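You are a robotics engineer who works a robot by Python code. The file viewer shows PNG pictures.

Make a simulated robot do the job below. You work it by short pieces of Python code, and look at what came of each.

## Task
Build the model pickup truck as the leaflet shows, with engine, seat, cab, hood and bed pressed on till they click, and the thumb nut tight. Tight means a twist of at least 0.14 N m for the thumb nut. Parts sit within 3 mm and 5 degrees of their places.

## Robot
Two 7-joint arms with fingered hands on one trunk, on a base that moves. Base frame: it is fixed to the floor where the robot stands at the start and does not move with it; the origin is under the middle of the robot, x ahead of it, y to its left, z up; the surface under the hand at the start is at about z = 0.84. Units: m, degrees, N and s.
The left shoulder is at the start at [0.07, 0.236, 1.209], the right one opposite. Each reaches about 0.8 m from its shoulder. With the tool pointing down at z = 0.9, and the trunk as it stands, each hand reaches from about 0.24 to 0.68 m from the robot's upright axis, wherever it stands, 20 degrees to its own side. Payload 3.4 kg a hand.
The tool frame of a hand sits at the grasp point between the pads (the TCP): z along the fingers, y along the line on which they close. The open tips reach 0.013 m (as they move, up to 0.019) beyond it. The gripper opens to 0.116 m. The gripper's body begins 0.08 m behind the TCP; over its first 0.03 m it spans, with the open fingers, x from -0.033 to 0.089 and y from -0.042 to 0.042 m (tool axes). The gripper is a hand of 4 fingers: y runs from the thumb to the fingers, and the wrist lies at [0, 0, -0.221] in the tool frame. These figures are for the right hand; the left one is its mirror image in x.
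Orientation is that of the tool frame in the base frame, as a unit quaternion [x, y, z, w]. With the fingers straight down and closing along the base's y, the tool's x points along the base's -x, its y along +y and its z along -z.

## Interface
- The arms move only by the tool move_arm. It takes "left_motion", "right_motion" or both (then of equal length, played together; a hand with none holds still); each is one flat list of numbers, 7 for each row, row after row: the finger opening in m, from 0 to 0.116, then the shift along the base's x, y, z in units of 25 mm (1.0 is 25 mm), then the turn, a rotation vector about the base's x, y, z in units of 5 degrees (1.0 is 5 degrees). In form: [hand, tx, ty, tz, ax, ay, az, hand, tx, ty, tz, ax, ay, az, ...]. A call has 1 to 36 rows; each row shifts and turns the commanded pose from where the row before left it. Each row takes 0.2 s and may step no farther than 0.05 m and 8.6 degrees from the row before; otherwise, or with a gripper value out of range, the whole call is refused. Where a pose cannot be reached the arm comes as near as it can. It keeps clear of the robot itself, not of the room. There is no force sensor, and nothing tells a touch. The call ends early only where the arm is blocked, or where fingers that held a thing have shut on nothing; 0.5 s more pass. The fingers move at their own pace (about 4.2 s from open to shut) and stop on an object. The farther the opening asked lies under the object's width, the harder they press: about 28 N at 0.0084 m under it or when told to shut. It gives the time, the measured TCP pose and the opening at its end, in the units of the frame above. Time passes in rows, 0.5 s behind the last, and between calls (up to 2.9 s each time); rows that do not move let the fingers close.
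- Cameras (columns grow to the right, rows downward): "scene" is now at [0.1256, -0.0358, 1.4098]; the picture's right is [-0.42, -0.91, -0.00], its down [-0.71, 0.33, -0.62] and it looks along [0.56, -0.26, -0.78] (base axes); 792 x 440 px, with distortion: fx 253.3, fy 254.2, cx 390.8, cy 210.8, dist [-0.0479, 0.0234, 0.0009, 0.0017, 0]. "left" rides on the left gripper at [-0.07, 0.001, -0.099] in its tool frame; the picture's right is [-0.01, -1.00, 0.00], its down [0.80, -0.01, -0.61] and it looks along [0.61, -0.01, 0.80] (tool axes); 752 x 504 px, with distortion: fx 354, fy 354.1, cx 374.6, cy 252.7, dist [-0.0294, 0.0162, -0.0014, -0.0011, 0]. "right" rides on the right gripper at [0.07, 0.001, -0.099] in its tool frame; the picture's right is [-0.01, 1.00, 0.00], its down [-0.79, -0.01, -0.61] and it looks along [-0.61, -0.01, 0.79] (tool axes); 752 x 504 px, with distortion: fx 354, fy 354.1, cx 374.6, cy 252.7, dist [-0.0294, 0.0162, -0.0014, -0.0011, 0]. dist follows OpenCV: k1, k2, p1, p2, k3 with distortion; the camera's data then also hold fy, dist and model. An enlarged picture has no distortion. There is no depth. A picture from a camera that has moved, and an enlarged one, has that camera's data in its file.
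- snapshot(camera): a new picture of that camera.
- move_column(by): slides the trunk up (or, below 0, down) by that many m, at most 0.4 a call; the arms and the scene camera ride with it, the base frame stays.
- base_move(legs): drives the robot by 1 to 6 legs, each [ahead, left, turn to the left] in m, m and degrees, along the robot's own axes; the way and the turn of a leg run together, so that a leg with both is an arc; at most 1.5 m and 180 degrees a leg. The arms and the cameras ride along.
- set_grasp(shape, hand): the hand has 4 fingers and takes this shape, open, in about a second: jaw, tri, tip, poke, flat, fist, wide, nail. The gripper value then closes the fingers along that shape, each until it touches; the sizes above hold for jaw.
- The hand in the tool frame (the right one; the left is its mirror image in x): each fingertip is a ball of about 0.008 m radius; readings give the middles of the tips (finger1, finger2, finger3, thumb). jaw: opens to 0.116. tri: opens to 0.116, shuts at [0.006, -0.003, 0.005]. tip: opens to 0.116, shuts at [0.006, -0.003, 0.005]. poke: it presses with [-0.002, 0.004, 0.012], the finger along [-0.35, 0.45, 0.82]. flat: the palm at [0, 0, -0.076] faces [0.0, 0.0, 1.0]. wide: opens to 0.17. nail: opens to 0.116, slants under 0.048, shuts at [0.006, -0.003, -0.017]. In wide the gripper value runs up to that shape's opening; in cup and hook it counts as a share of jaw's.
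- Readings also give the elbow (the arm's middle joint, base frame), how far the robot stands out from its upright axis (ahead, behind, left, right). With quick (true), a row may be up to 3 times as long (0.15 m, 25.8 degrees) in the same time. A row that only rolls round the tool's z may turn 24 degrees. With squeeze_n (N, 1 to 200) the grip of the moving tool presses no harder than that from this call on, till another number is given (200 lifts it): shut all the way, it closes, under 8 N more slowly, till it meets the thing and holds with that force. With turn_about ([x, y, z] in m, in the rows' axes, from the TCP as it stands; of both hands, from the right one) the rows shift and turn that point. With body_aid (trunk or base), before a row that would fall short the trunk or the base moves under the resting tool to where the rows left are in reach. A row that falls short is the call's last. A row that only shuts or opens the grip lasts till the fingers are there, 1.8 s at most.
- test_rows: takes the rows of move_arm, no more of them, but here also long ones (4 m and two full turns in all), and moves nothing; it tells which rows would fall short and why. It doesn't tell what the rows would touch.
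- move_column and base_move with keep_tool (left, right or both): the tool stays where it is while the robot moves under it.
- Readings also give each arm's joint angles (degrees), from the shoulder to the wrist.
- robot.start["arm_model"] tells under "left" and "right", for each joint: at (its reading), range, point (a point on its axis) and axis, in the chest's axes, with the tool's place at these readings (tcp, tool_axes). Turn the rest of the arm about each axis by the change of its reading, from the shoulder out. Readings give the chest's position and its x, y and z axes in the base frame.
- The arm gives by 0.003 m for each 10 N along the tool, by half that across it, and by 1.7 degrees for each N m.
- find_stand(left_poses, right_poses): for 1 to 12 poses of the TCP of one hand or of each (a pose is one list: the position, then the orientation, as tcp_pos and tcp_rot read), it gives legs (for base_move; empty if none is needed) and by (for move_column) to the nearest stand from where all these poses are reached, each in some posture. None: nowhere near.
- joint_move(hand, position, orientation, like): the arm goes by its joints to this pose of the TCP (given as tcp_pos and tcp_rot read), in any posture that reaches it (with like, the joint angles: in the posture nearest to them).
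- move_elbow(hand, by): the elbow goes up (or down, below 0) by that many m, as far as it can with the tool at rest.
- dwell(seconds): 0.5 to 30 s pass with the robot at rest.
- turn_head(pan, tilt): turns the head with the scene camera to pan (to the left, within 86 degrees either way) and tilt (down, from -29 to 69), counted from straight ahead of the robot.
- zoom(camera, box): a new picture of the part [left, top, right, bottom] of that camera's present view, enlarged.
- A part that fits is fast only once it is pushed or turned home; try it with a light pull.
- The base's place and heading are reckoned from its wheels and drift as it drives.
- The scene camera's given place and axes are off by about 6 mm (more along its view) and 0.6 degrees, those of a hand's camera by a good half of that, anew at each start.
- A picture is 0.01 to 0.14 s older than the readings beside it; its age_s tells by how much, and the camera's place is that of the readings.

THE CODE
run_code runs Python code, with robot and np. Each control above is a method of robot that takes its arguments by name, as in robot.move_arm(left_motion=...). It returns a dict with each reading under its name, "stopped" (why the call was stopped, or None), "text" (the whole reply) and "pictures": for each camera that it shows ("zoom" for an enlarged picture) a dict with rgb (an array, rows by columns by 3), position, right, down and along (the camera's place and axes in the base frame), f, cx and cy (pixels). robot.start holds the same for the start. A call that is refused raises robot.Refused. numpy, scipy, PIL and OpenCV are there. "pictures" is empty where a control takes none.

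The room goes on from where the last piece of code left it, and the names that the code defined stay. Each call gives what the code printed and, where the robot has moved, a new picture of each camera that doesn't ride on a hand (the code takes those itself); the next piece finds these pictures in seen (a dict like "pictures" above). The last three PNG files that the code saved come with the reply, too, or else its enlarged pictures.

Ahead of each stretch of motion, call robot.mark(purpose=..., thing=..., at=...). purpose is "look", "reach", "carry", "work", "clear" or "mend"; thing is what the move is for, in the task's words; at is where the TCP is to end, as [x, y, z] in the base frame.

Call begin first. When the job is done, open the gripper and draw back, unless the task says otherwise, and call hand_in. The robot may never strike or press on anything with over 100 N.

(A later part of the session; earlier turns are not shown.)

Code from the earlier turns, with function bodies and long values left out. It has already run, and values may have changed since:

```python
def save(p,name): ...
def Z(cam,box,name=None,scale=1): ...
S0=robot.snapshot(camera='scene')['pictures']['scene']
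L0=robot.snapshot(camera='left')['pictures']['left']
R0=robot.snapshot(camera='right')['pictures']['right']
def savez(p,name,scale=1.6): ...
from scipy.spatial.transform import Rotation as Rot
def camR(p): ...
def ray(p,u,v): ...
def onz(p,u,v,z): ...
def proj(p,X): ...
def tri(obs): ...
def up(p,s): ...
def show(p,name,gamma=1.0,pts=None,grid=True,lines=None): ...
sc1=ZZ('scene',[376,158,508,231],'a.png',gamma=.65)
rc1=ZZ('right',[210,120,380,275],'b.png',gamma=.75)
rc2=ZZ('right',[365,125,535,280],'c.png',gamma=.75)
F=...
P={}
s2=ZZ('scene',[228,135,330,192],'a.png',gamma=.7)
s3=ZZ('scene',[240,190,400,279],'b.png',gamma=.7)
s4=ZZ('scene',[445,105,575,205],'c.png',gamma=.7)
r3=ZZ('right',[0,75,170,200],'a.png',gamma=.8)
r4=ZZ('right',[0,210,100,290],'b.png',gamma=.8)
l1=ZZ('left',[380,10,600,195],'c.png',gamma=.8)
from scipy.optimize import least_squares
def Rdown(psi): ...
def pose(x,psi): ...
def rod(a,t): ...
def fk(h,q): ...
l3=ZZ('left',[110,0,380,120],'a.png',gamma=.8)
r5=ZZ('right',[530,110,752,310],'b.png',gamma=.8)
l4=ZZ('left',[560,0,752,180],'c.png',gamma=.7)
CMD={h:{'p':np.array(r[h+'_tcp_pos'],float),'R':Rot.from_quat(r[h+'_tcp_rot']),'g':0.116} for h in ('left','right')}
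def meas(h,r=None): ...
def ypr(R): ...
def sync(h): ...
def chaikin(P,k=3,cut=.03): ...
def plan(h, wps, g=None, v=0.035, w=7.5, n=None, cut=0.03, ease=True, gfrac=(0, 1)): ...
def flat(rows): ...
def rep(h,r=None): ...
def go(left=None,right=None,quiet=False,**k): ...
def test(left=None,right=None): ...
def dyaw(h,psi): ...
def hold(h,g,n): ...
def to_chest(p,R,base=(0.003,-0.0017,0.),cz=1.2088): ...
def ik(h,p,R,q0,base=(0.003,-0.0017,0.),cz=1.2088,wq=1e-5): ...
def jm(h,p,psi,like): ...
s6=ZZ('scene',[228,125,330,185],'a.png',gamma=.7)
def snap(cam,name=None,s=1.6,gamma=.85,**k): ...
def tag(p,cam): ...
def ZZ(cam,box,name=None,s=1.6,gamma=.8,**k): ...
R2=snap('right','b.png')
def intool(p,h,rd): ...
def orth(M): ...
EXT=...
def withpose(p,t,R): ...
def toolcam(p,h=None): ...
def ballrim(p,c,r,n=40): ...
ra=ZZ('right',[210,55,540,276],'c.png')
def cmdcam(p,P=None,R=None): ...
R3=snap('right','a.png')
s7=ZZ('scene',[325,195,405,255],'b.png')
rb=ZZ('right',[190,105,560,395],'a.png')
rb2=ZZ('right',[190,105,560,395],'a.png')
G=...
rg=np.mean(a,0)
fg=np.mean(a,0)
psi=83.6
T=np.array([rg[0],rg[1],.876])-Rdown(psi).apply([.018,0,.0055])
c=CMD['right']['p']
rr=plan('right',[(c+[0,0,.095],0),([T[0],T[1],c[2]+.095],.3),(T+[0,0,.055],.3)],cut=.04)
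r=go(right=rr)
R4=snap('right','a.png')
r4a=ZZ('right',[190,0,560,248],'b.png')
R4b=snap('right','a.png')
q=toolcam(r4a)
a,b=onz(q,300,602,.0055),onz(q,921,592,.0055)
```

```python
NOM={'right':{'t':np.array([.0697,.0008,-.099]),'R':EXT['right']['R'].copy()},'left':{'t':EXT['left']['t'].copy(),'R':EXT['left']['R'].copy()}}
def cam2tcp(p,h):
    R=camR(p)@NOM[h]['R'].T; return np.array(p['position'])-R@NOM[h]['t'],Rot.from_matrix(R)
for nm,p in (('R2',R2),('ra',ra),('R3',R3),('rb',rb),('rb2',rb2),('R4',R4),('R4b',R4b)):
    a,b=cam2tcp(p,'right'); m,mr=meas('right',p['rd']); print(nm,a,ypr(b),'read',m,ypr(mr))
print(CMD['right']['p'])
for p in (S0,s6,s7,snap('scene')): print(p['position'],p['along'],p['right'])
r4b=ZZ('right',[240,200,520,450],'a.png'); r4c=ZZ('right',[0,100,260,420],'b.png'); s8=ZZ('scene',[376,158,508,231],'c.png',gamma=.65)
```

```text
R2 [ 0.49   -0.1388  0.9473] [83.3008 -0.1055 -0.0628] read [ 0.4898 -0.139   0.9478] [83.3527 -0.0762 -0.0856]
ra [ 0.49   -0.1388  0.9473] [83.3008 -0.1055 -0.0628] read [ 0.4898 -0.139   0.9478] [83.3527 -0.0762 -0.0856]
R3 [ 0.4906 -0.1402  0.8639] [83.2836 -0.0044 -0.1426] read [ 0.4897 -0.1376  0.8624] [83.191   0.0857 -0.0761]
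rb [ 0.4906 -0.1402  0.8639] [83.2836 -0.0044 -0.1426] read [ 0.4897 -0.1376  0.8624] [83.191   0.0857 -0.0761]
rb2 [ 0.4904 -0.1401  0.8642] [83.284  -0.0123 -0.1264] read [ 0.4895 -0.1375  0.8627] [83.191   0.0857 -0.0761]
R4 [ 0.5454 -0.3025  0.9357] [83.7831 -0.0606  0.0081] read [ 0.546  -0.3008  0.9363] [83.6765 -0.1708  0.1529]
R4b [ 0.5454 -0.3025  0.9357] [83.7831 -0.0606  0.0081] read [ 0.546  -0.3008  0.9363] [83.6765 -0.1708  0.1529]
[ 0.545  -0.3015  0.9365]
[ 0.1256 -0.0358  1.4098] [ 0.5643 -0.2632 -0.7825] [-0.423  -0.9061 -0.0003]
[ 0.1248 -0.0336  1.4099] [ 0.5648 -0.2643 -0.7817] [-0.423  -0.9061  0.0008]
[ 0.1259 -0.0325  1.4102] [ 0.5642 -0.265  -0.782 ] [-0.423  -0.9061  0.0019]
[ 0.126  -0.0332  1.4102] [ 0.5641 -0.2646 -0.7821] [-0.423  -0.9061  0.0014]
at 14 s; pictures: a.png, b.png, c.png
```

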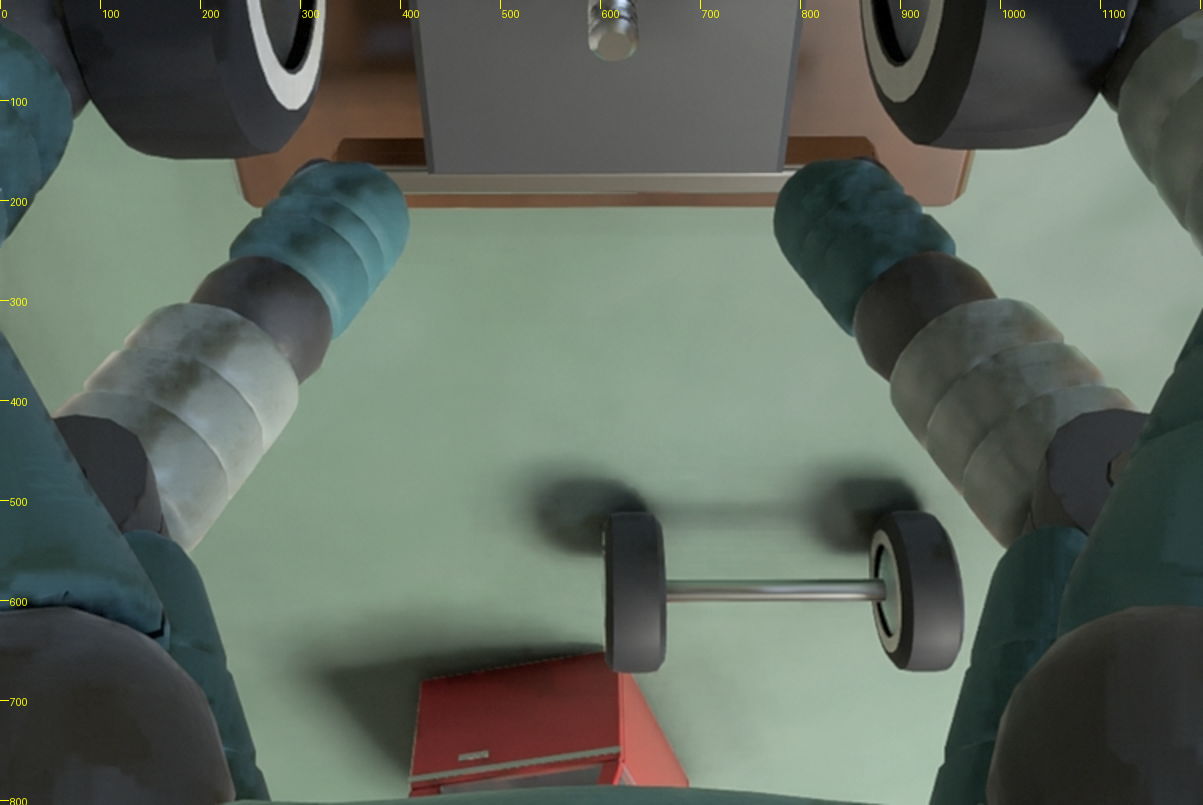

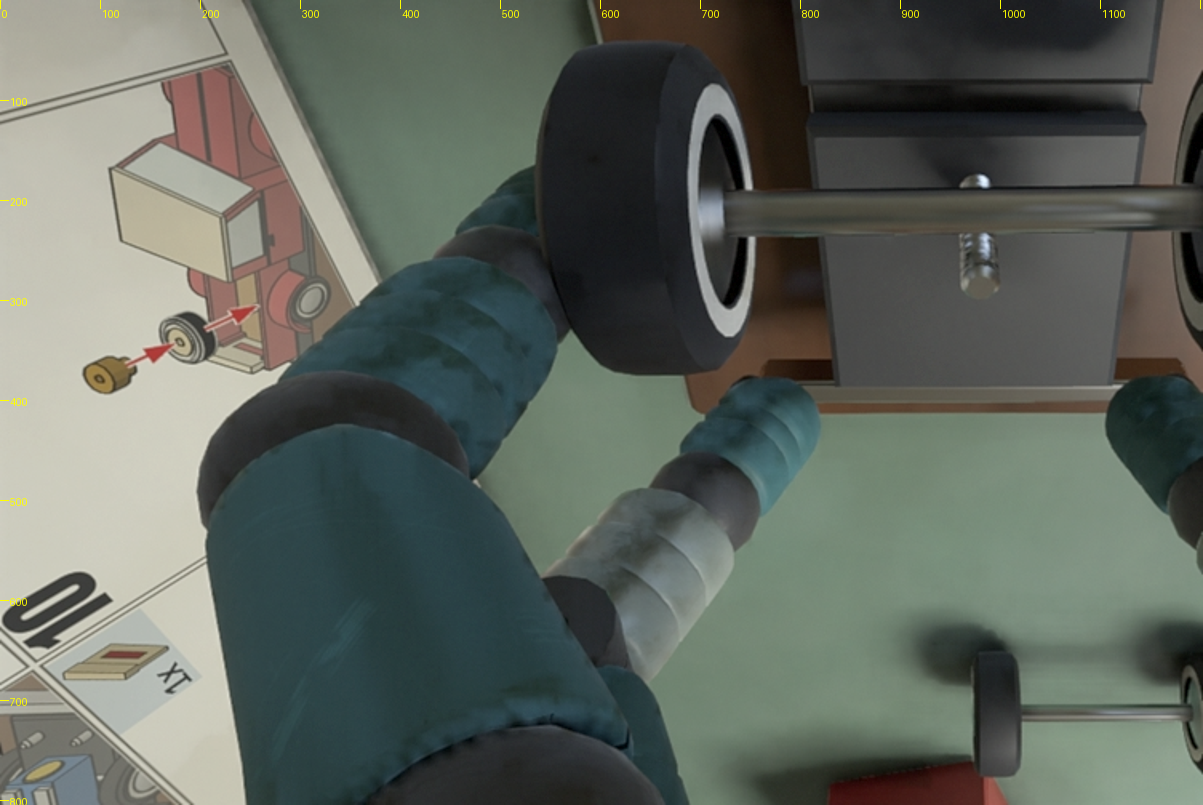

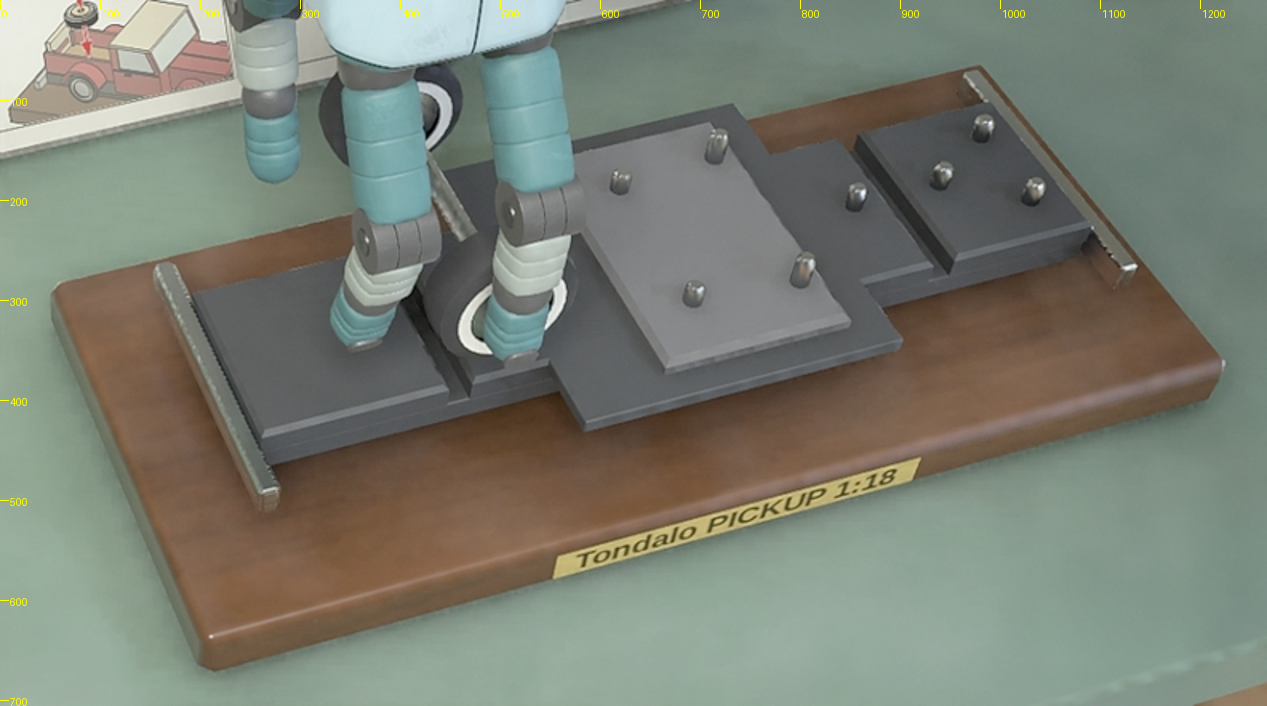

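```python
for p in (sc1,s2,s3,s4,S0): p['cam']='scene'; p['t']=0.; p['rd']=robot.start
for p in (rc1,rc2,r3,r4,r5,R0): p['cam']='right'; p['t']=0.; p['rd']=robot.start
for p in (l1,l3,l4,L0): p['cam']='left'; p['t']=0.; p['rd']=robot.start
s6['cam']='scene'; s6['t']=5.0
M=dict(wb=.080,gw=.0035,hw=.0295,ch=.0014,gd=.007,xr=-.052,xf=.052,pw=.054,bedx=-.045,pinz=.009,studx=-.095,studz=.036,e1=.065,e2=.095,hx=.12,hy=.0145,dx=.03,dy=.0275,dz=.016,sx=-.004,sy=.025,sz=.012,cr=-.022,cf=.038,cw=.044,cz=.004,rear=-.137,front=.13)
def cpts(M):
    D={'bedpin':[M['bedx'],0,M['pinz']],'stud':[M['studx'],0,M['studz']],'engR':[M['e1'],0,M['pinz']],'engF':[M['e2'],0,M['pinz']]}
    for s,y in (('N',-1),('F',1)):
        D['hood'+s]=[M['hx'],y*M['hy'],M['pinz']]; D['dash'+s]=[M['dx'],y*M['dy'],M['dz']]; D['seat'+s]=[M['sx'],y*M['sy'],M['sz']]
        D['plR'+s]=[M['xr'],y*M['pw'],-.0004]; D['plF'+s]=[M['xf'],y*M['pw'],-.0004]
        for g,x in (('rg',-M['wb']),('fg',M['wb'])):
            for e,d in (('f',1),('r',-1)):
                D[g+s+e]=[x+d*M['gw'],y*M['hw'],-M['gd']]; D[g+s+e+'T']=[x+d*M['gw'],y*M['hw'],-M['ch']]
        D['cfR'+s]=[M['cr'],y*M['cw'],0]; D['cfF'+s]=[M['cf'],y*M['cw'],0]
        D['cfR'+s+'T']=[M['cr'],y*M['cw'],M['cz']]; D['cfF'+s+'T']=[M['cf'],y*M['cw'],M['cz']]
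        D['rear'+s]=[M['rear'],y*M['hw'],-M['ch']]; D['front'+s]=[M['front'],y*M['hw'],-M['ch']]
    return {k:np.array(v) for k,v in D.items()}
OBS=[]
def add(p,**k):
    for n,(u,v) in k.items(): OBS.append((p,n,u,v))
for D_ in (F,G):
    for k,o in D_.items():
        if k.startswith('base'): continue
        for p,u,v in o: OBS.append((p,k,u,v))
add(rc1,bedpin=(1164,569),plRF=(1156,741),fgFfT=(584,608),fgFrT=(614,612),cfFN=(792,335),cfRN=(1087,361),cfFFT=(780,691),cfRFT=(1039,712),fgNfT=(574,374),fgNrT=(608,378),frontN=(338,351))
add(rc2,rgFfT=(468,641),rgFrT=(498,643),rgFf=(471,624),rgNfT=(521,419),rgNrT=(553,421),cfRN=(280,335),cfRFT=(233,686),seatN=(183,439),seatF=(161,631),rearN=(818,445),rearF=(740,663))
add(sc1,cfRN=(662,375),cfFN=(846,325),cfRFT=(532,162),rearN=(257,436),rearF=(188,293),fgFfT=(852,133),fgNfT=(950,262),rgNfT=(468,386))
add(r4a,bedpin=(630,177),stud=(629,696),plRF=(163,232),plRN=(1092,227),rgFfT=(399,436),rgNfT=(852,433),rgFrT=(404,488),rgNrT=(844,485),rgFr=(413,471),rgNr=(835,469))
add(l4,rearF=(1000,48),rearN=(756,458),rgNrT=(1073,502),rgNfT=(1109,508),plRN=(1122,657))
add(s3,a1F=(820,247),a2F=(1051,238)); add(l1,a1N=(337,509),a2N=(664,654)); add(ra,a2F=(373,204),a2N=(811,200),a1F=(304,656),a1N=(650,652))
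add(rb,a2F=(331,222),a2N=(861,214),a1F=(294,648)); add(r4b,a1N=(884,590))
FREE={'a1F':[.548,-.086,.859],'a1N':[.486,-.079,.859],'a2F':[.518,-.1606,.859],'a2N':[.456,-.153,.859],'labR':P['labR'],'labF':P['labF']}
CH={0:np.array([.534,-.399,.884,-96.4])}   # chassis pose per base stand
def chR(c): return Rot.from_euler('z',c[3],degrees=True)
def w_of(c,X): return chR(c).apply(X)+c[:3]
MOUNT={c:np.zeros(6) for c in('scene','left','right')}   # correction in camera axes: shift (m), rotvec (rad)
def cor(p,d=None,m=None):
    m=MOUNT[p['cam']] if m is None else m
    R=camR(p); t=np.array(p['position'])+R@m[:3]; R=R@Rot.from_rotvec(m[3:]).as_matrix()
    if d is not None: t=t+d[:3]; R=Rot.from_rotvec(d[3:]).as_matrix()@R
    return withpose(p,t,R)
def BA(sp=.0005,sr=.05,verbose=True,commit=True,extra=None):
    global M
    shots=sorted({(p['cam'],p['t']) for p,_,_,_ in OBS}); mk=list(M); fk_=list(FREE); ck=list(CH); cams=list(MOUNT)
    x0=np.r_[[M[k] for k in mk],np.ravel([FREE[k] for k in fk_]),np.ravel([CH[k] for k in ck]),np.ravel([MOUNT[c] for c in cams]),np.zeros(6*len(shots))]
    def un(x):
        i=len(mk); m=dict(zip(mk,x[:i])); f=dict(zip(fk_,x[i:i+3*len(fk_)].reshape(-1,3))); i+=3*len(fk_)
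        c=dict(zip(ck,x[i:i+4*len(ck)].reshape(-1,4))); i+=4*len(ck); mo=dict(zip(cams,x[i:i+18].reshape(-1,6))); i+=18
        return m,f,c,mo,dict(zip(shots,x[i:].reshape(-1,6)))
    groups={}
    for p,n,u,v in OBS: groups.setdefault(id(p),(p,[]))[1].append((n,u,v))
    def res(x,det=False):
        m,f,c,mo,sh=un(x); D=cpts(m); out=[];names=[]
        for p,l in groups.values():
            q=cor(p,sh[(p['cam'],p['t'])],mo[p['cam']]); cc=c[p.get('stand',0)]; Rm=chR(cc).as_matrix()
            X=[Rm@D[n]+cc[:3] if n in D else f[n] for n,_,_ in l]
            out.append((proj(q,X)-np.array([(u,v) for _,u,v in l])).ravel()/1.2); names+=[(p['cam'],p['t'],n) for n,_,_ in l]
        o=np.concatenate(out)
        if det: return names,o.reshape(-1,2)*1.2
        o=np.sign(o)*np.sqrt(2*2.25*(np.sqrt(1+o*o/2.25)-1))
        pr=[(np.array([m[k] for k in mk])-x0[:len(mk)])/.01]
        for cam in cams:
            s=(.005,np.radians(.5)) if cam=='scene' else (.0025,np.radians(.28)); pr+= [mo[cam][:3]/s[0],mo[cam][3:]/s[1]]
        for k in shots: pr+=[sh[k][:3]/sp,sh[k][3:]/np.radians(sr)]
        zs=np.array([f[k][2] for k in('a1F','a1N','a2F','a2N')]); pr.append((zs-zs.mean())/.0001)
        if extra: pr.append(extra(m,f,c,mo))
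        return np.concatenate([o]+pr)
    s=least_squares(res,x0,x_scale='jac',method='lm'); m,f,c,mo,sh=un(s.x)
    sd=un(np.sqrt(np.diag(np.linalg.inv(s.jac.T@s.jac))))
    names,e=res(s.x,True); print('cost',round(s.cost,1),'rms px',e.std().round(2),'n',len(e))
    if verbose:
        print({k:round(v*1e3,2) for k,v in m.items()}); print(f); print(c,sd[2])
        for cam in cams: print(cam,(mo[cam][:3]*1e3).round(2),np.degrees(mo[cam][3:]).round(2),'sd',(sd[3][cam][:3]*1e3).round(2),np.degrees(sd[3][cam][3:]).round(2))
        for k in shots: print(k,(sh[k][:3]*1e3).round(2),np.degrees(sh[k][3:]).round(3))
        print([(n,x.round(1)) for n,x in zip(names,e) if np.abs(x).max()>3])
    if commit: M=m; FREE.update(f); CH.update(c); MOUNT.update(mo)
    return sh
BA(.00005,.005,commit=False); SH=BA(.0007,.08)
```

```text
cost 115.7 rms px 1.71 n 97
{'wb': np.float64(79.88), 'gw': np.float64(3.47), 'hw': np.float64(29.93), 'ch': np.float64(1.44), 'gd': np.float64(7.23), 'xr': np.float64(-51.71), 'xf': np.float64(51.36), 'pw': np.float64(54.53), 'bedx': np.float64(-45.12), 'pinz': np.float64(7.31), 'studx': np.float64(-95.16), 'studz': np.float64(33.63), 'e1': np.float64(64.74), 'e2': np.float64(94.7), 'hx': np.float64(118.41), 'hy': np.float64(15.1), 'dx': np.float64(29.74), 'dy': np.float64(27.68), 'dz': np.float64(15.38), 'sx': np.float64(-4.22), 'sy': np.float64(24.9), 'sz': np.float64(11.23), 'cr': np.float64(-22.51), 'cf': np.float64(38.23), 'cw': np.float64(44.88), 'cz': np.float64(3.71), 'rear': np.float64(-142.17), 'front': np.float64(131.52)}
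{'a1F': array([ 0.5491, -0.0887,  0.8579]), 'a1N': array([ 0.4876, -0.0815,  0.8579]), 'a2F': array([ 0.519 , -0.1637,  0.8578]), 'a2N': array([ 0.4566, -0.1567,  0.8578]), 'labR': array([ 0.4628, -0.3254,  0.8433]), 'labF': array([ 0.4478, -0.4446,  0.8453])}
{0: array([  0.5298,  -0.3994,   0.8861, -96.7495])} {0: array([0.0003, 0.0004, 0.0018, 0.0911])}
scene [-3.67 -0.47 -0.69] [0.15 0.31 0.11] sd [1.93 2.18 1.7 ] [0.16 0.16 0.08]
left [ 3.96 -1.08 -0.27] [ 0.11 -0.04  0.01] sd [1.12 1.47 1.59] [0.2  0.18 0.1 ]
right [ 0.45 -2.59 -2.48] [-0.19 -0.11  0.25] sd [0.44 1.12 1.4 ] [0.07 0.09 0.08]
('left', 0.0) [ 0. -0. -0.] [ 0. -0. -0.]
('right', 0.0) [-0.    0.    0.02] [-0.    -0.001  0.   ]
('right', 7.6) [-0.02 -0.06 -0.02] [-0.002  0.001  0.   ]
('right', 9.8) [0.01 0.04 0.02] [ 0.001 -0.    -0.   ]
('right', 14.4) [ 0.01  0.01 -0.02] [ 0. -0. -0.]
('scene', 0.0) [0. 0. 0.] [-0. -0. -0.]
[(('scene', 0.0, 'cfRN'), array([-3.1, -1.9])), (('right', 0.0, 'plFN'), array([-0.6, -4. ])), (('right', 0.0, 'rgFf'), array([-6. ,  2.3])), (('right', 14.4, 'plRF'), array([4.3, 0.1])), (('right', 14.4, 'plRN'), array([-4.3,  0.3])), (('left', 0.0, 'rearN'), array([ 7.6, -0.3])), (('left', 0.0, 'rgNrT'), array([-3.9, -0.9])), (('left', 0.0, 'rgNfT'), array([-4.4, -1.8])), (('left', 0.0, 'plRN'), array([10.3,  0.9])), (('right', 7.6, 'a2F'), array([-3.4, -2.9])), (('right', 7.6, 'a2N'), array([ 1.1, -7.5])), (('right', 9.8, 'a2F'), array([2.6, 4. ]))]
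cost 88.6 rms px 1.46 n 97
{'wb': np.float64(79.87), 'gw': np.float64(3.47), 'hw': np.float64(29.81), 'ch': np.float64(1.55), 'gd': np.float64(7.39), 'xr': np.float64(-51.83), 'xf': np.float64(51.31), 'pw': np.float64(54.34), 'bedx': np.float64(-45.24), 'pinz': np.float64(7.25), 'studx': np.float64(-95.03), 'studz': np.float64(33.23), 'e1': np.float64(64.7), 'e2': np.float64(94.67), 'hx': np.float64(118.4), 'hy': np.float64(15.11), 'dx': np.float64(29.7), 'dy': np.float64(27.69), 'dz': np.float64(15.27), 'sx': np.float64(-4.26), 'sy': np.float64(24.93), 'sz': np.float64(11.13), 'cr': np.float64(-22.52), 'cf': np.float64(38.18), 'cw': np.float64(44.94), 'cz': np.float64(3.68), 'rear': np.float64(-142.04), 'front': np.float64(131.53)}
{'a1F': array([ 0.5481, -0.0892,  0.86  ]), 'a1N': array([ 0.4873, -0.0825,  0.86  ]), 'a2F': array([ 0.5187, -0.1637,  0.86  ]), 'a2N': array([ 0.4571, -0.1568,  0.86  ]), 'labR': array([ 0.4636, -0.3251,  0.8449]), 'labF': array([ 0.4493, -0.4443,  0.8469])}
{0: array([  0.5309,  -0.3987,   0.8877, -96.4247])} {0: array([0.001 , 0.001 , 0.002 , 0.1631])}
scene [-4.22 -0.79  0.73] [ 0.2   0.33 -0.13] sd [2.19 2.3  2.14] [0.18 0.19 0.15]
left [ 4.34 -0.78  0.43] [ 0.02  0.12 -0.2 ] sd [1.45 1.65 1.75] [0.21 0.19 0.17]
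right [ 0.12 -2.06 -2.61] [-0.34  0.03 -0.04] sd [0.93 1.33 1.51] [0.12 0.13 0.14]
('left', 0.0) [ 0.03 -0.34 -0.06] [ 0.002 -0.001  0.019]
('right', 0.0) [-0.31  0.24  0.48] [ 0.001 -0.017  0.009]
('right', 7.6) [-0.15 -0.98 -0.03] [-0.039 -0.003  0.082]
('right', 9.8) [ 0.    0.63 -0.1 ] [ 0.014  0.008 -0.069]
('right', 14.4) [ 0.37  0.38 -0.28] [ 0.036 -0.008 -0.019]
('scene', 0.0) [ 0.05  0.07 -0.  ] [-0.01  -0.001 -0.003]
[(('right', 0.0, 'rgFf'), array([-6. ,  1.4])), (('right', 14.4, 'rgFr'), array([-3.2,  0.3])), (('right', 14.4, 'rgNr'), array([3. , 0.1])), (('left', 0.0, 'rearN'), array([ 6.7, -0.2])), (('left', 0.0, 'rgNrT'), array([-3.3, -0.9])), (('left', 0.0, 'rgNfT'), array([-3.7, -1.9])), (('left', 0.0, 'plRN'), array([11.4,  1.3]))]
at 14 s; pictures: none, as the robot has not moved
```

```python
def setext():
    for h in('left','right'):
        EXT[h]={'t':NOM[h]['t']+NOM[h]['R']@MOUNT[h][:3],'R':NOM[h]['R']@Rot.from_rotvec(MOUNT[h][3:]).as_matrix()}
setext(); print(EXT)
def rodpose(q,uv1,uv2,L=.062,up_=2):
    # level rod of known length seen from one camera
    o,d1=ray(q,*uv1); o,d2=ray(q,*uv2); d1=d1/abs(d1[2]); d2=d2/abs(d2[2]); s=L/np.linalg.norm(d1-d2); return o+s*d1,o+s*d2
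def inch(X,k=0): return chR(CH[k]).inv().apply(np.array(X)-CH[k][:3])
q=cor(r4a,SH[('right',14.4)]); a,b=rodpose(q,(302,602),(919,592)); rodc=(a+b)/2
print('rod in truck frame',inch(a),inch(b),inch(rodc)); a2,b2=rodpose(toolcam(r4a),(302,602),(919,592)); rodt=(a2+b2)/2; print('tool',rodt)
def rows_of(h,poses,g=None):
    c=CMD[h]; p0,R0_=c['p'],c['R']; rows=[]
    gs=[c['g'] if g is None else g]*len(poses) if not isinstance(g,(list,np.ndarray)) else g
    for (p,R),gi in zip(poses,gs):
        rows.append([gi]+list((np.array(p)-p0)/.025)+list((R*R0_.inv()).as_rotvec(degrees=True)/5)); p0,R0_=np.array(p),R
    return np.array(rows)
def about(h,pt_tool,shift,rotvec,n,g=None,ts=None,tr=None):
    c=CMD[h]; X=c['p']+c['R'].apply(pt_tool); out=[]
    sp=np.ones(n)
    if n>=4: sp[[0,-1]]=.5
    t=np.cumsum(sp)/sp.sum()
    for ti in t:
        R=Rot.from_rotvec(np.array(rotvec)*ti,degrees=True)*c['R']; s=np.array(shift)*ti
        if ts: s[:2]=np.array(shift)[:2]*min(1,ti/ts)
        out.append((X+s-R.apply(pt_tool),R))
    return rows_of(h,out,g)
Yt=chR(CH[0]).apply([0,1,0]); Xt=chR(CH[0]).apply([1,0,0])
sh=w_of(CH[0],[-M['wb'],0,.020])-rodc; print(sh)
rr=about('right',rodt,sh,Yt*32,6,ts=.5); test(right=rr)
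```

```text
{'right': {'t': array([ 0.0729,  0.0009, -0.0998]), 'R': array([[-0.0084, -0.7903, -0.6127],
       [ 1.    , -0.0075, -0.004 ],
       [-0.0014, -0.6127,  0.7903]])}, 'left': {'t': array([-0.0704, -0.0033, -0.0978]), 'R': array([[-0.011 ,  0.7951,  0.6063],
       [-0.9999, -0.0088, -0.0066],
       [ 0.    , -0.6064,  0.7952]])}}
rod in truck frame [-0.0775  0.0334  0.0436] [-0.0767 -0.0286  0.0436] [-0.0771  0.0024  0.0436]
tool [0.0207 0.0018 0.0042]
[-0.0021  0.0031 -0.0236]
every row is in reach
right fingertips at the last pose, as now bent (base frame): [[0.488, -0.311, 0.909], [0.516, -0.281, 0.928], [0.573, -0.288, 0.928], [0.593, -0.323, 0.909]]
at 14 s; pictures: scene
```

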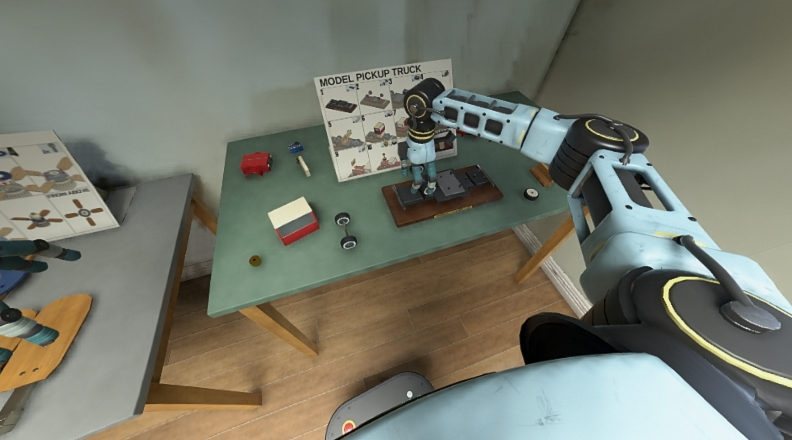

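```python
rv=(Rot.from_rotvec(Yt*31,degrees=True)*Rot.from_euler('z',-.6,degrees=True)).as_rotvec(degrees=True)
rr=about('right',rodt,sh+[0,0,-.002],rv,6,ts=.5); r=go(right=rr); print(r['right_fingertips'])
r5a=ZZ('right',[190,20,560,268],'a.png'); r5b=ZZ('right',[190,0,560,120]); s9=ZZ('scene',[376,158,508,231],'b.png',gamma=.65); R5=snap('right','c.png')
```

```text
right t 17.3 pos [ 0.5408 -0.3044  0.9209] err mm [-1.8 -0.8 -0.1] ypr [84.03 -3.39 30.45] cmd [83.91 -3.3  30.84] w 0.0932 q [69.1, 58.6, -76.4, 72.2, -68.8, 73.6, 13.3]
[[0.0185, 0.0543, 0.0046], [-0.0187, 0.0468, 0.0064], [-0.0182, -0.0468, 0.0078], [0.019, -0.0551, 0.0054]]
at 17 s; pictures: scene, a.png, b.png, c.png
```

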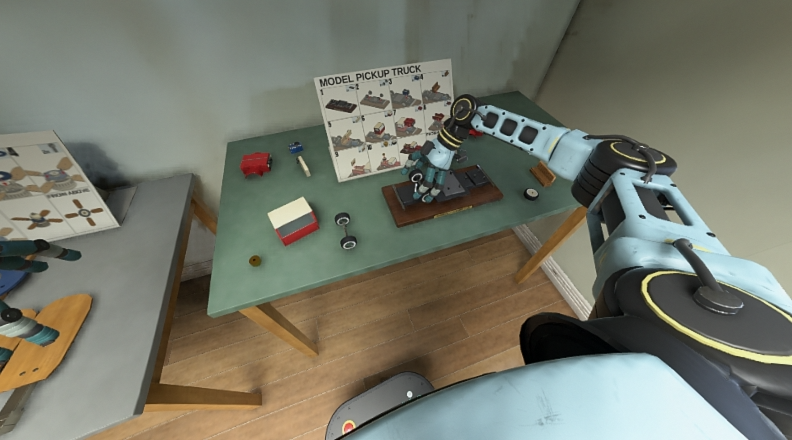

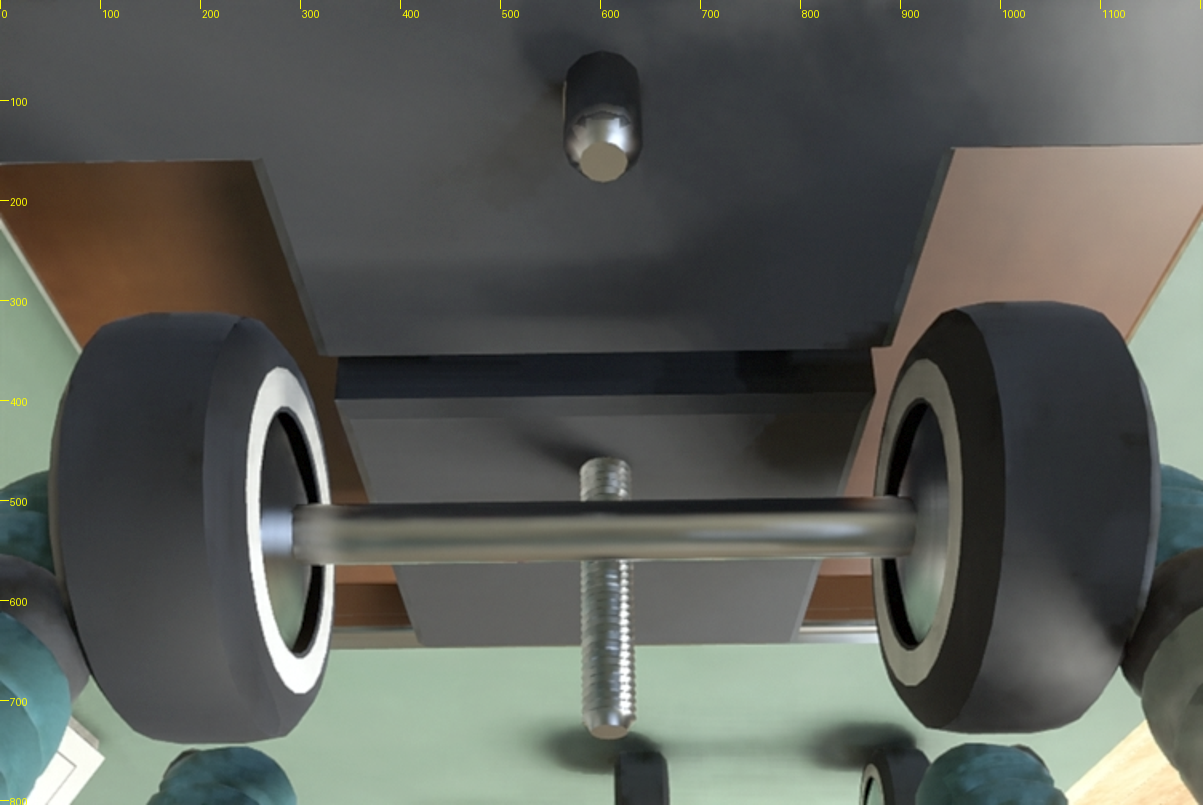

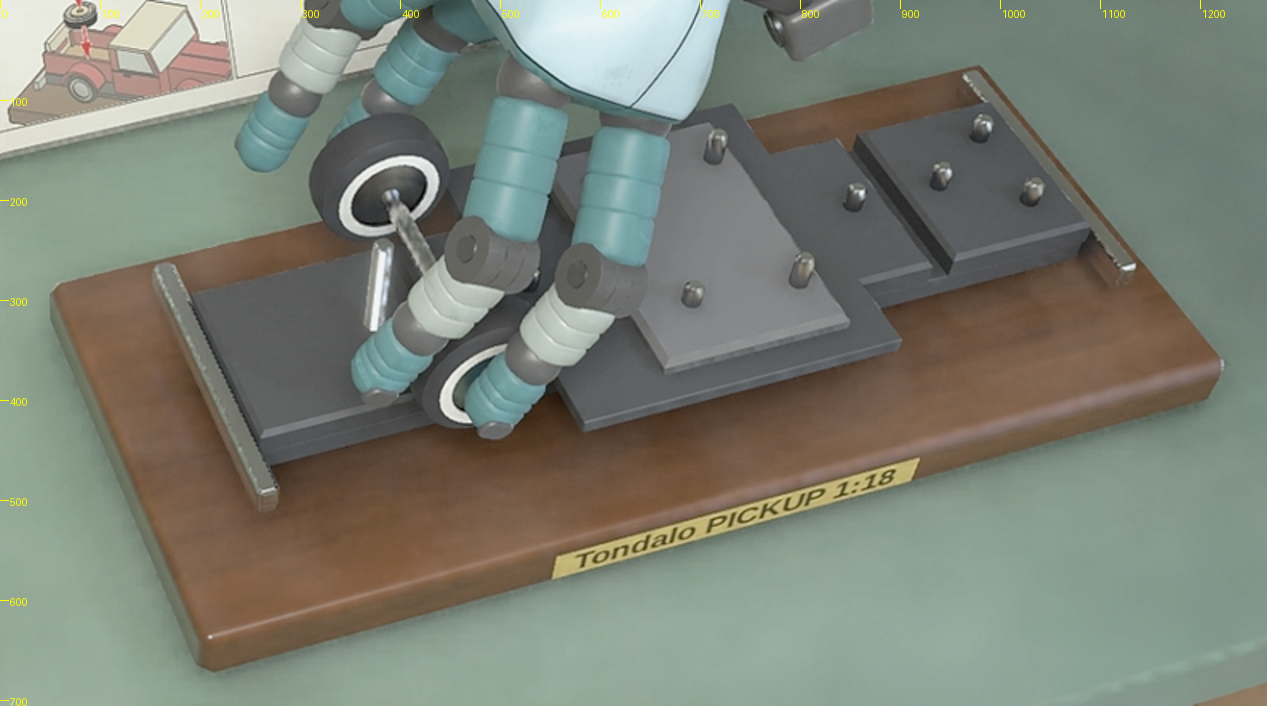

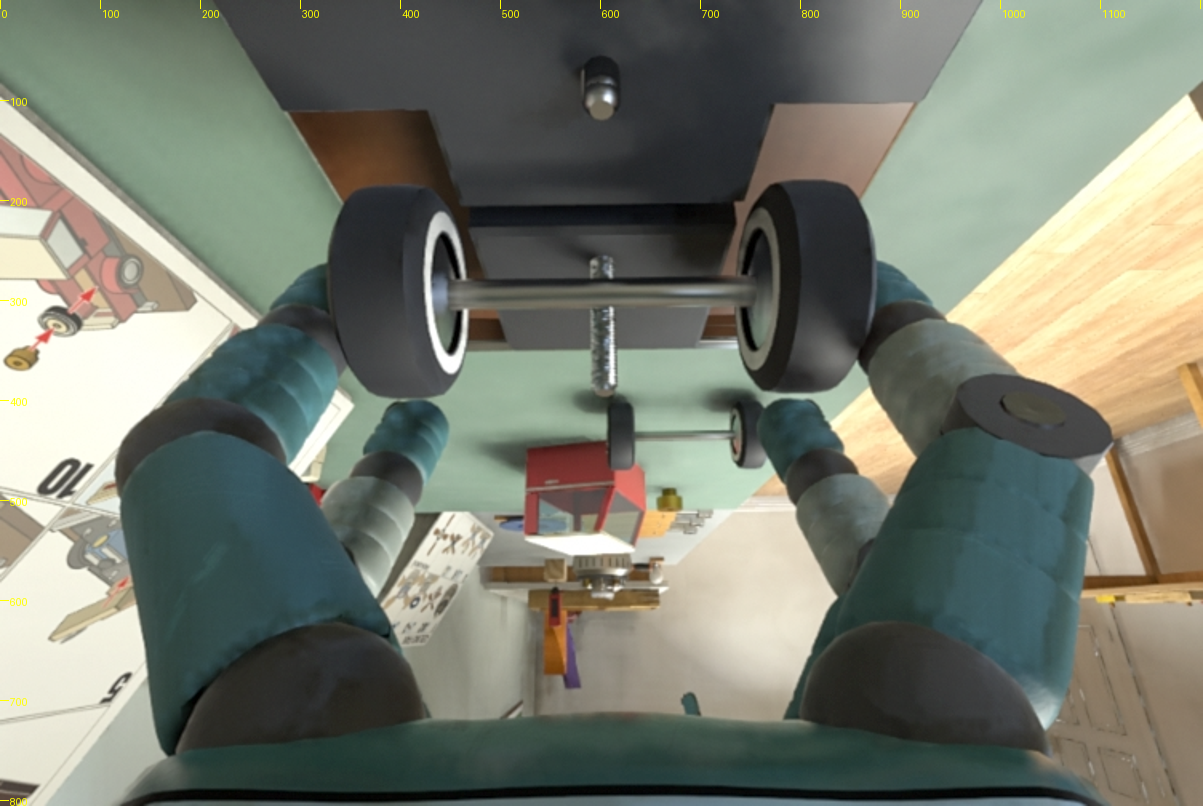

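```python
OBS[:]=[o for o in OBS if not((o[0] is l4 and o[1] in('plRN','rearN')) or (o[0] is rc2 and o[1]=='rgFf'))]
add(r5a,bedpin=(604,161),stud=(608,732),rgFrT=(335,400),rgNrT=(875,393),rgFfT=(319,355),rgNfT=(891,346))
add(R5,plRF=(282,110),plRN=(921,101))
SH=BA(.0007,.08); setext()
q=cor(r5a,SH[('right',17.3)])
def rod3(q,uv1,uv2,axis,L=.062):
    # rod of known length whose direction has no component along `axis`
    o,d1=ray(q,*uv1); o,d2=ray(q,*uv2); d1=d1/abs(d1@axis); d2=d2/abs(d2@axis); s=L/np.linalg.norm(d1-d2); return o+s*d1,o+s*d2
a,b=rod3(q,(295,535),(913,526),Xt); print(inch(a),inch(b))
qs=cor(s9); 
def pnp(p,obs,k=0,sp=.002,sr=.15,verbose=True):
    D=cpts(M); X=np.array([w_of(CH[k],D[n] if isinstance(n,str) else n) for n in obs]); U=np.array(list(obs.values()),float)
    f=lambda d: np.r_[(proj(cor(p,d),X)-U).ravel()/1.2,d[:3]/sp,d[3:]/np.radians(sr)]
    s=least_squares(f,np.zeros(6),x_scale=1e-3)
    if verbose: print('pnp',(s.x[:3]*1e3).round(2),np.degrees(s.x[3:]).round(2),'res',(s.fun[:-6]*1.2).round(1))
    return cor(p,s.x)
qs=pnp(s9,dict(stud=(382,244),dashN=(805,258),dashF=(718,135),seatN=(694,287),engR=(857,188),hoodN=(1034,182),plRN=(584,424)))
print('far hub',*[inch(x) if i==0 else x for i,x in enumerate(tri([(q,295,535),(qs,391,197)]))])
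```

```text
cost 69.1 rms px 1.02 n 102
{'wb': np.float64(79.85), 'gw': np.float64(3.51), 'hw': np.float64(29.78), 'ch': np.float64(1.65), 'gd': np.float64(7.41), 'xr': np.float64(-51.67), 'xf': np.float64(51.31), 'pw': np.float64(54.26), 'bedx': np.float64(-45.26), 'pinz': np.float64(7.43), 'studx': np.float64(-94.9), 'studz': np.float64(33.51), 'e1': np.float64(64.65), 'e2': np.float64(94.58), 'hx': np.float64(118.28), 'hy': np.float64(15.09), 'dx': np.float64(29.7), 'dy': np.float64(27.65), 'dz': np.float64(15.31), 'sx': np.float64(-4.24), 'sy': np.float64(24.9), 'sz': np.float64(11.14), 'cr': np.float64(-22.5), 'cf': np.float64(38.2), 'cw': np.float64(44.9), 'cz': np.float64(3.64), 'rear': np.float64(-141.92), 'front': np.float64(131.5)}
{'a1F': array([ 0.5483, -0.0893,  0.8588]), 'a1N': array([ 0.4873, -0.0826,  0.8587]), 'a2F': array([ 0.5188, -0.1638,  0.8588]), 'a2N': array([ 0.4572, -0.1569,  0.8588]), 'labR': array([ 0.4632, -0.3253,  0.8442]), 'labF': array([ 0.4487, -0.4444,  0.8462])}
{0: array([  0.5304,  -0.3989,   0.8869, -96.5134])} {0: array([0.0009, 0.0009, 0.0013, 0.1435])}
scene [-4.17 -0.97  0.96] [ 0.13  0.35 -0.08] sd [2.16 2.2  2.08] [0.18 0.19 0.14]
left [5.15 0.19 1.51] [ 0.31 -0.03 -0.21] sd [1.41 1.5  1.67] [0.21 0.19 0.17]
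right [-0.12 -2.52 -1.88] [-0.25  0.04  0.01] sd [0.88 0.97 1.11] [0.11 0.12 0.12]
('left', 0.0) [-0.08 -0.4  -0.09] [ 0.013 -0.026  0.012]
('right', 0.0) [-0.23  0.23  0.71] [-0.006 -0.023 -0.013]
('right', 7.6) [-0.19 -0.92 -0.03] [-0.038  0.001  0.083]
('right', 9.8) [-0.1   0.55 -0.17] [ 0.012  0.012 -0.071]
('right', 14.4) [-0.14  0.32 -0.18] [ 0.035 -0.002 -0.059]
('right', 17.3) [ 0.68  0.17 -0.24] [-0.014 -0.032  0.052]
('scene', 0.0) [ 0.06  0.06 -0.  ] [-0.009  0.    -0.004]
[(('right', 17.3, 'plRF'), array([0.3, 3.8]))]
[-0.0795  0.0313  0.0182] [-0.0794 -0.0307  0.0182]
pnp [ 0.85 -0.85 -0.42] [ 0.02  0.01 -0.05] res [ 0.5  0.6 -0.7 -0.9 -0.3  0.3 -0.1 -0.2 -0.5  0.5  1.   0.7  0.1 -1. ]
far hub [-0.0782  0.0309  0.0189] [6.413155606522338e-05, 6.413155606543003e-05]
at 17 s; pictures: none, as the robot has not moved
```

```python
c=CMD['right']['p']; d=Xt*-.0008+Yt*-.0003
rr=rows_of('right',[(c+d+[0,0,-z],CMD['right']['R']) for z in(.006,.013,.019,.0226)])
r=go(right=rr); print(r['right_fingertips'])
r6a=ZZ('right',[190,20,560,268],'a.png'); s10=ZZ('scene',[376,158,508,231],'b.png',gamma=.65)
```

```text
right t 18.8 pos [ 0.5416 -0.3025  0.8967] err mm [-0.8  0.3 -1.7] ypr [84.03 -3.39 30.45] cmd [83.91 -3.3  30.84] w 0.0753 q [66.9, 57.5, -76.8, 70.7, -69.0, 71.4, 11.7]
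[[0.0194, 0.0527, 0.0051], [-0.0184, 0.0327, 0.0054], [-0.0191, -0.0325, 0.0062], [0.019, -0.0538, 0.005]]
at 19 s; pictures: scene, a.png, b.png
```

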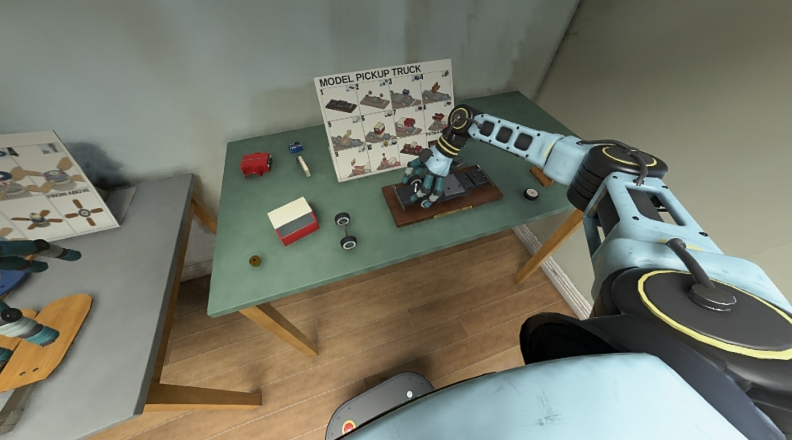

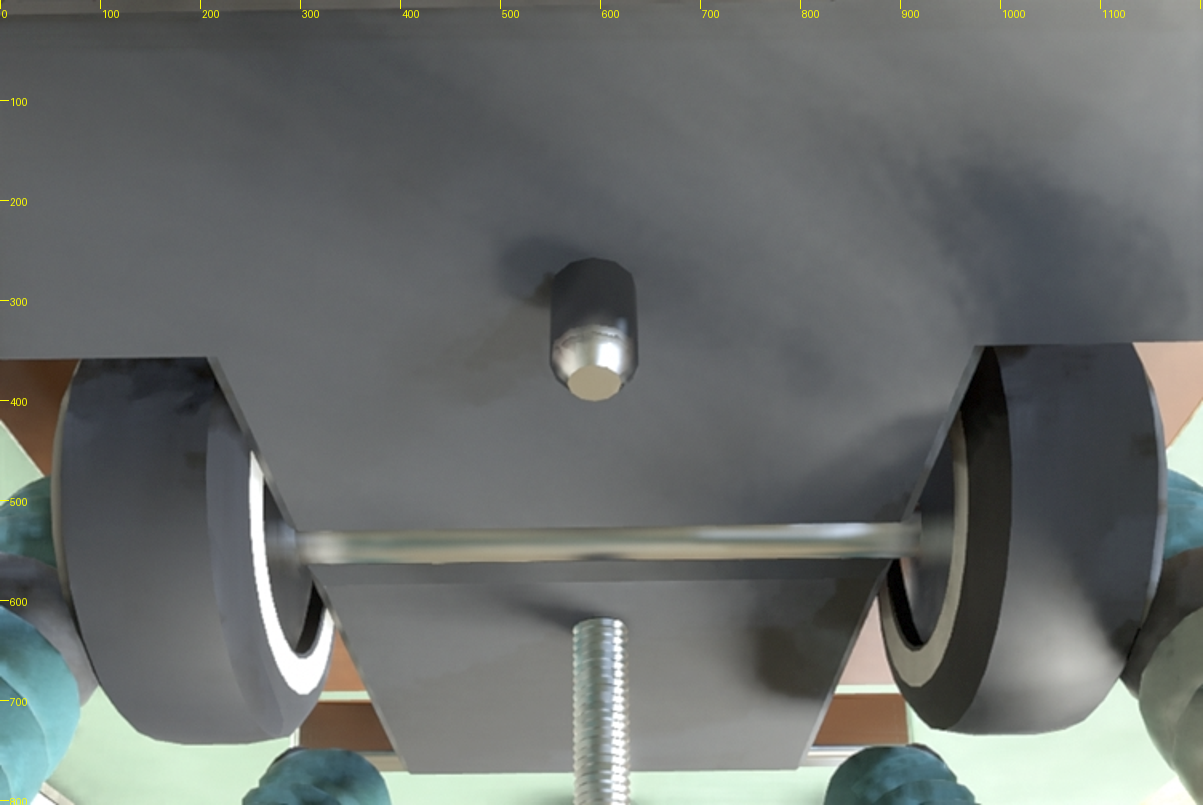

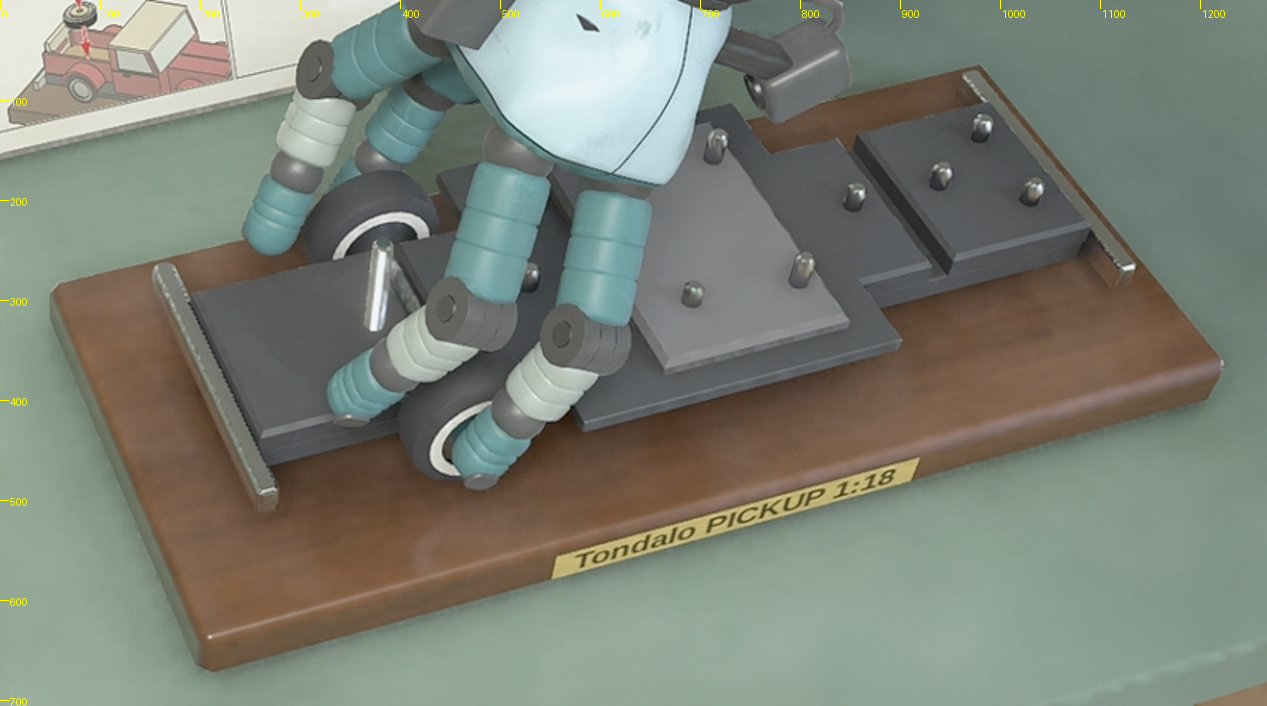

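```python
c=CMD['right']['p'].copy(); C_rear=c.copy(); R_ax=CMD['right']['R']
rod_now=w_of(CH[0],[-M['wb'],0,-.0042])
T=c+((FREE['a1F']+FREE['a1N'])/2-rod_now)
robot.mark(purpose='clear',thing='axle',at=[float(x) for x in c+[0,0,.05]])
go(right=hold('right',.108,1))
robot.mark(purpose='reach',thing='axle',at=[float(x) for x in T])
rr=plan('right',[(c+[0,0,.055],0),([T[0],T[1],c[2]+.05],0),(T,0)],cut=.03)
r=go(right=rr)
r7=ZZ('right',[150,60,600,362],'a.png'); s11=ZZ('scene',[325,165,475,260],'b.png',gamma=.65)
```

```text
right t 20.1 pos [ 0.5415 -0.3022  0.8968] err mm [-0.9  0.6 -1.6] ypr [84.03 -3.39 30.45] cmd [83.91 -3.3  30.84] w 0.1088 q [66.9, 57.5, -76.8, 70.8, -69.0, 71.4, 11.8]
right t 23.9 pos [ 0.5205 -0.0704  0.8741] err mm [-0.2 -1.2 -0.3] ypr [83.82 -3.22 30.89] cmd [83.91 -3.3  30.84] w 0.1083 q [67.3, 39.0, -84.0, 86.0, -85.6, 56.3, 46.4]
at 24 s; pictures: scene, a.png, b.png
```

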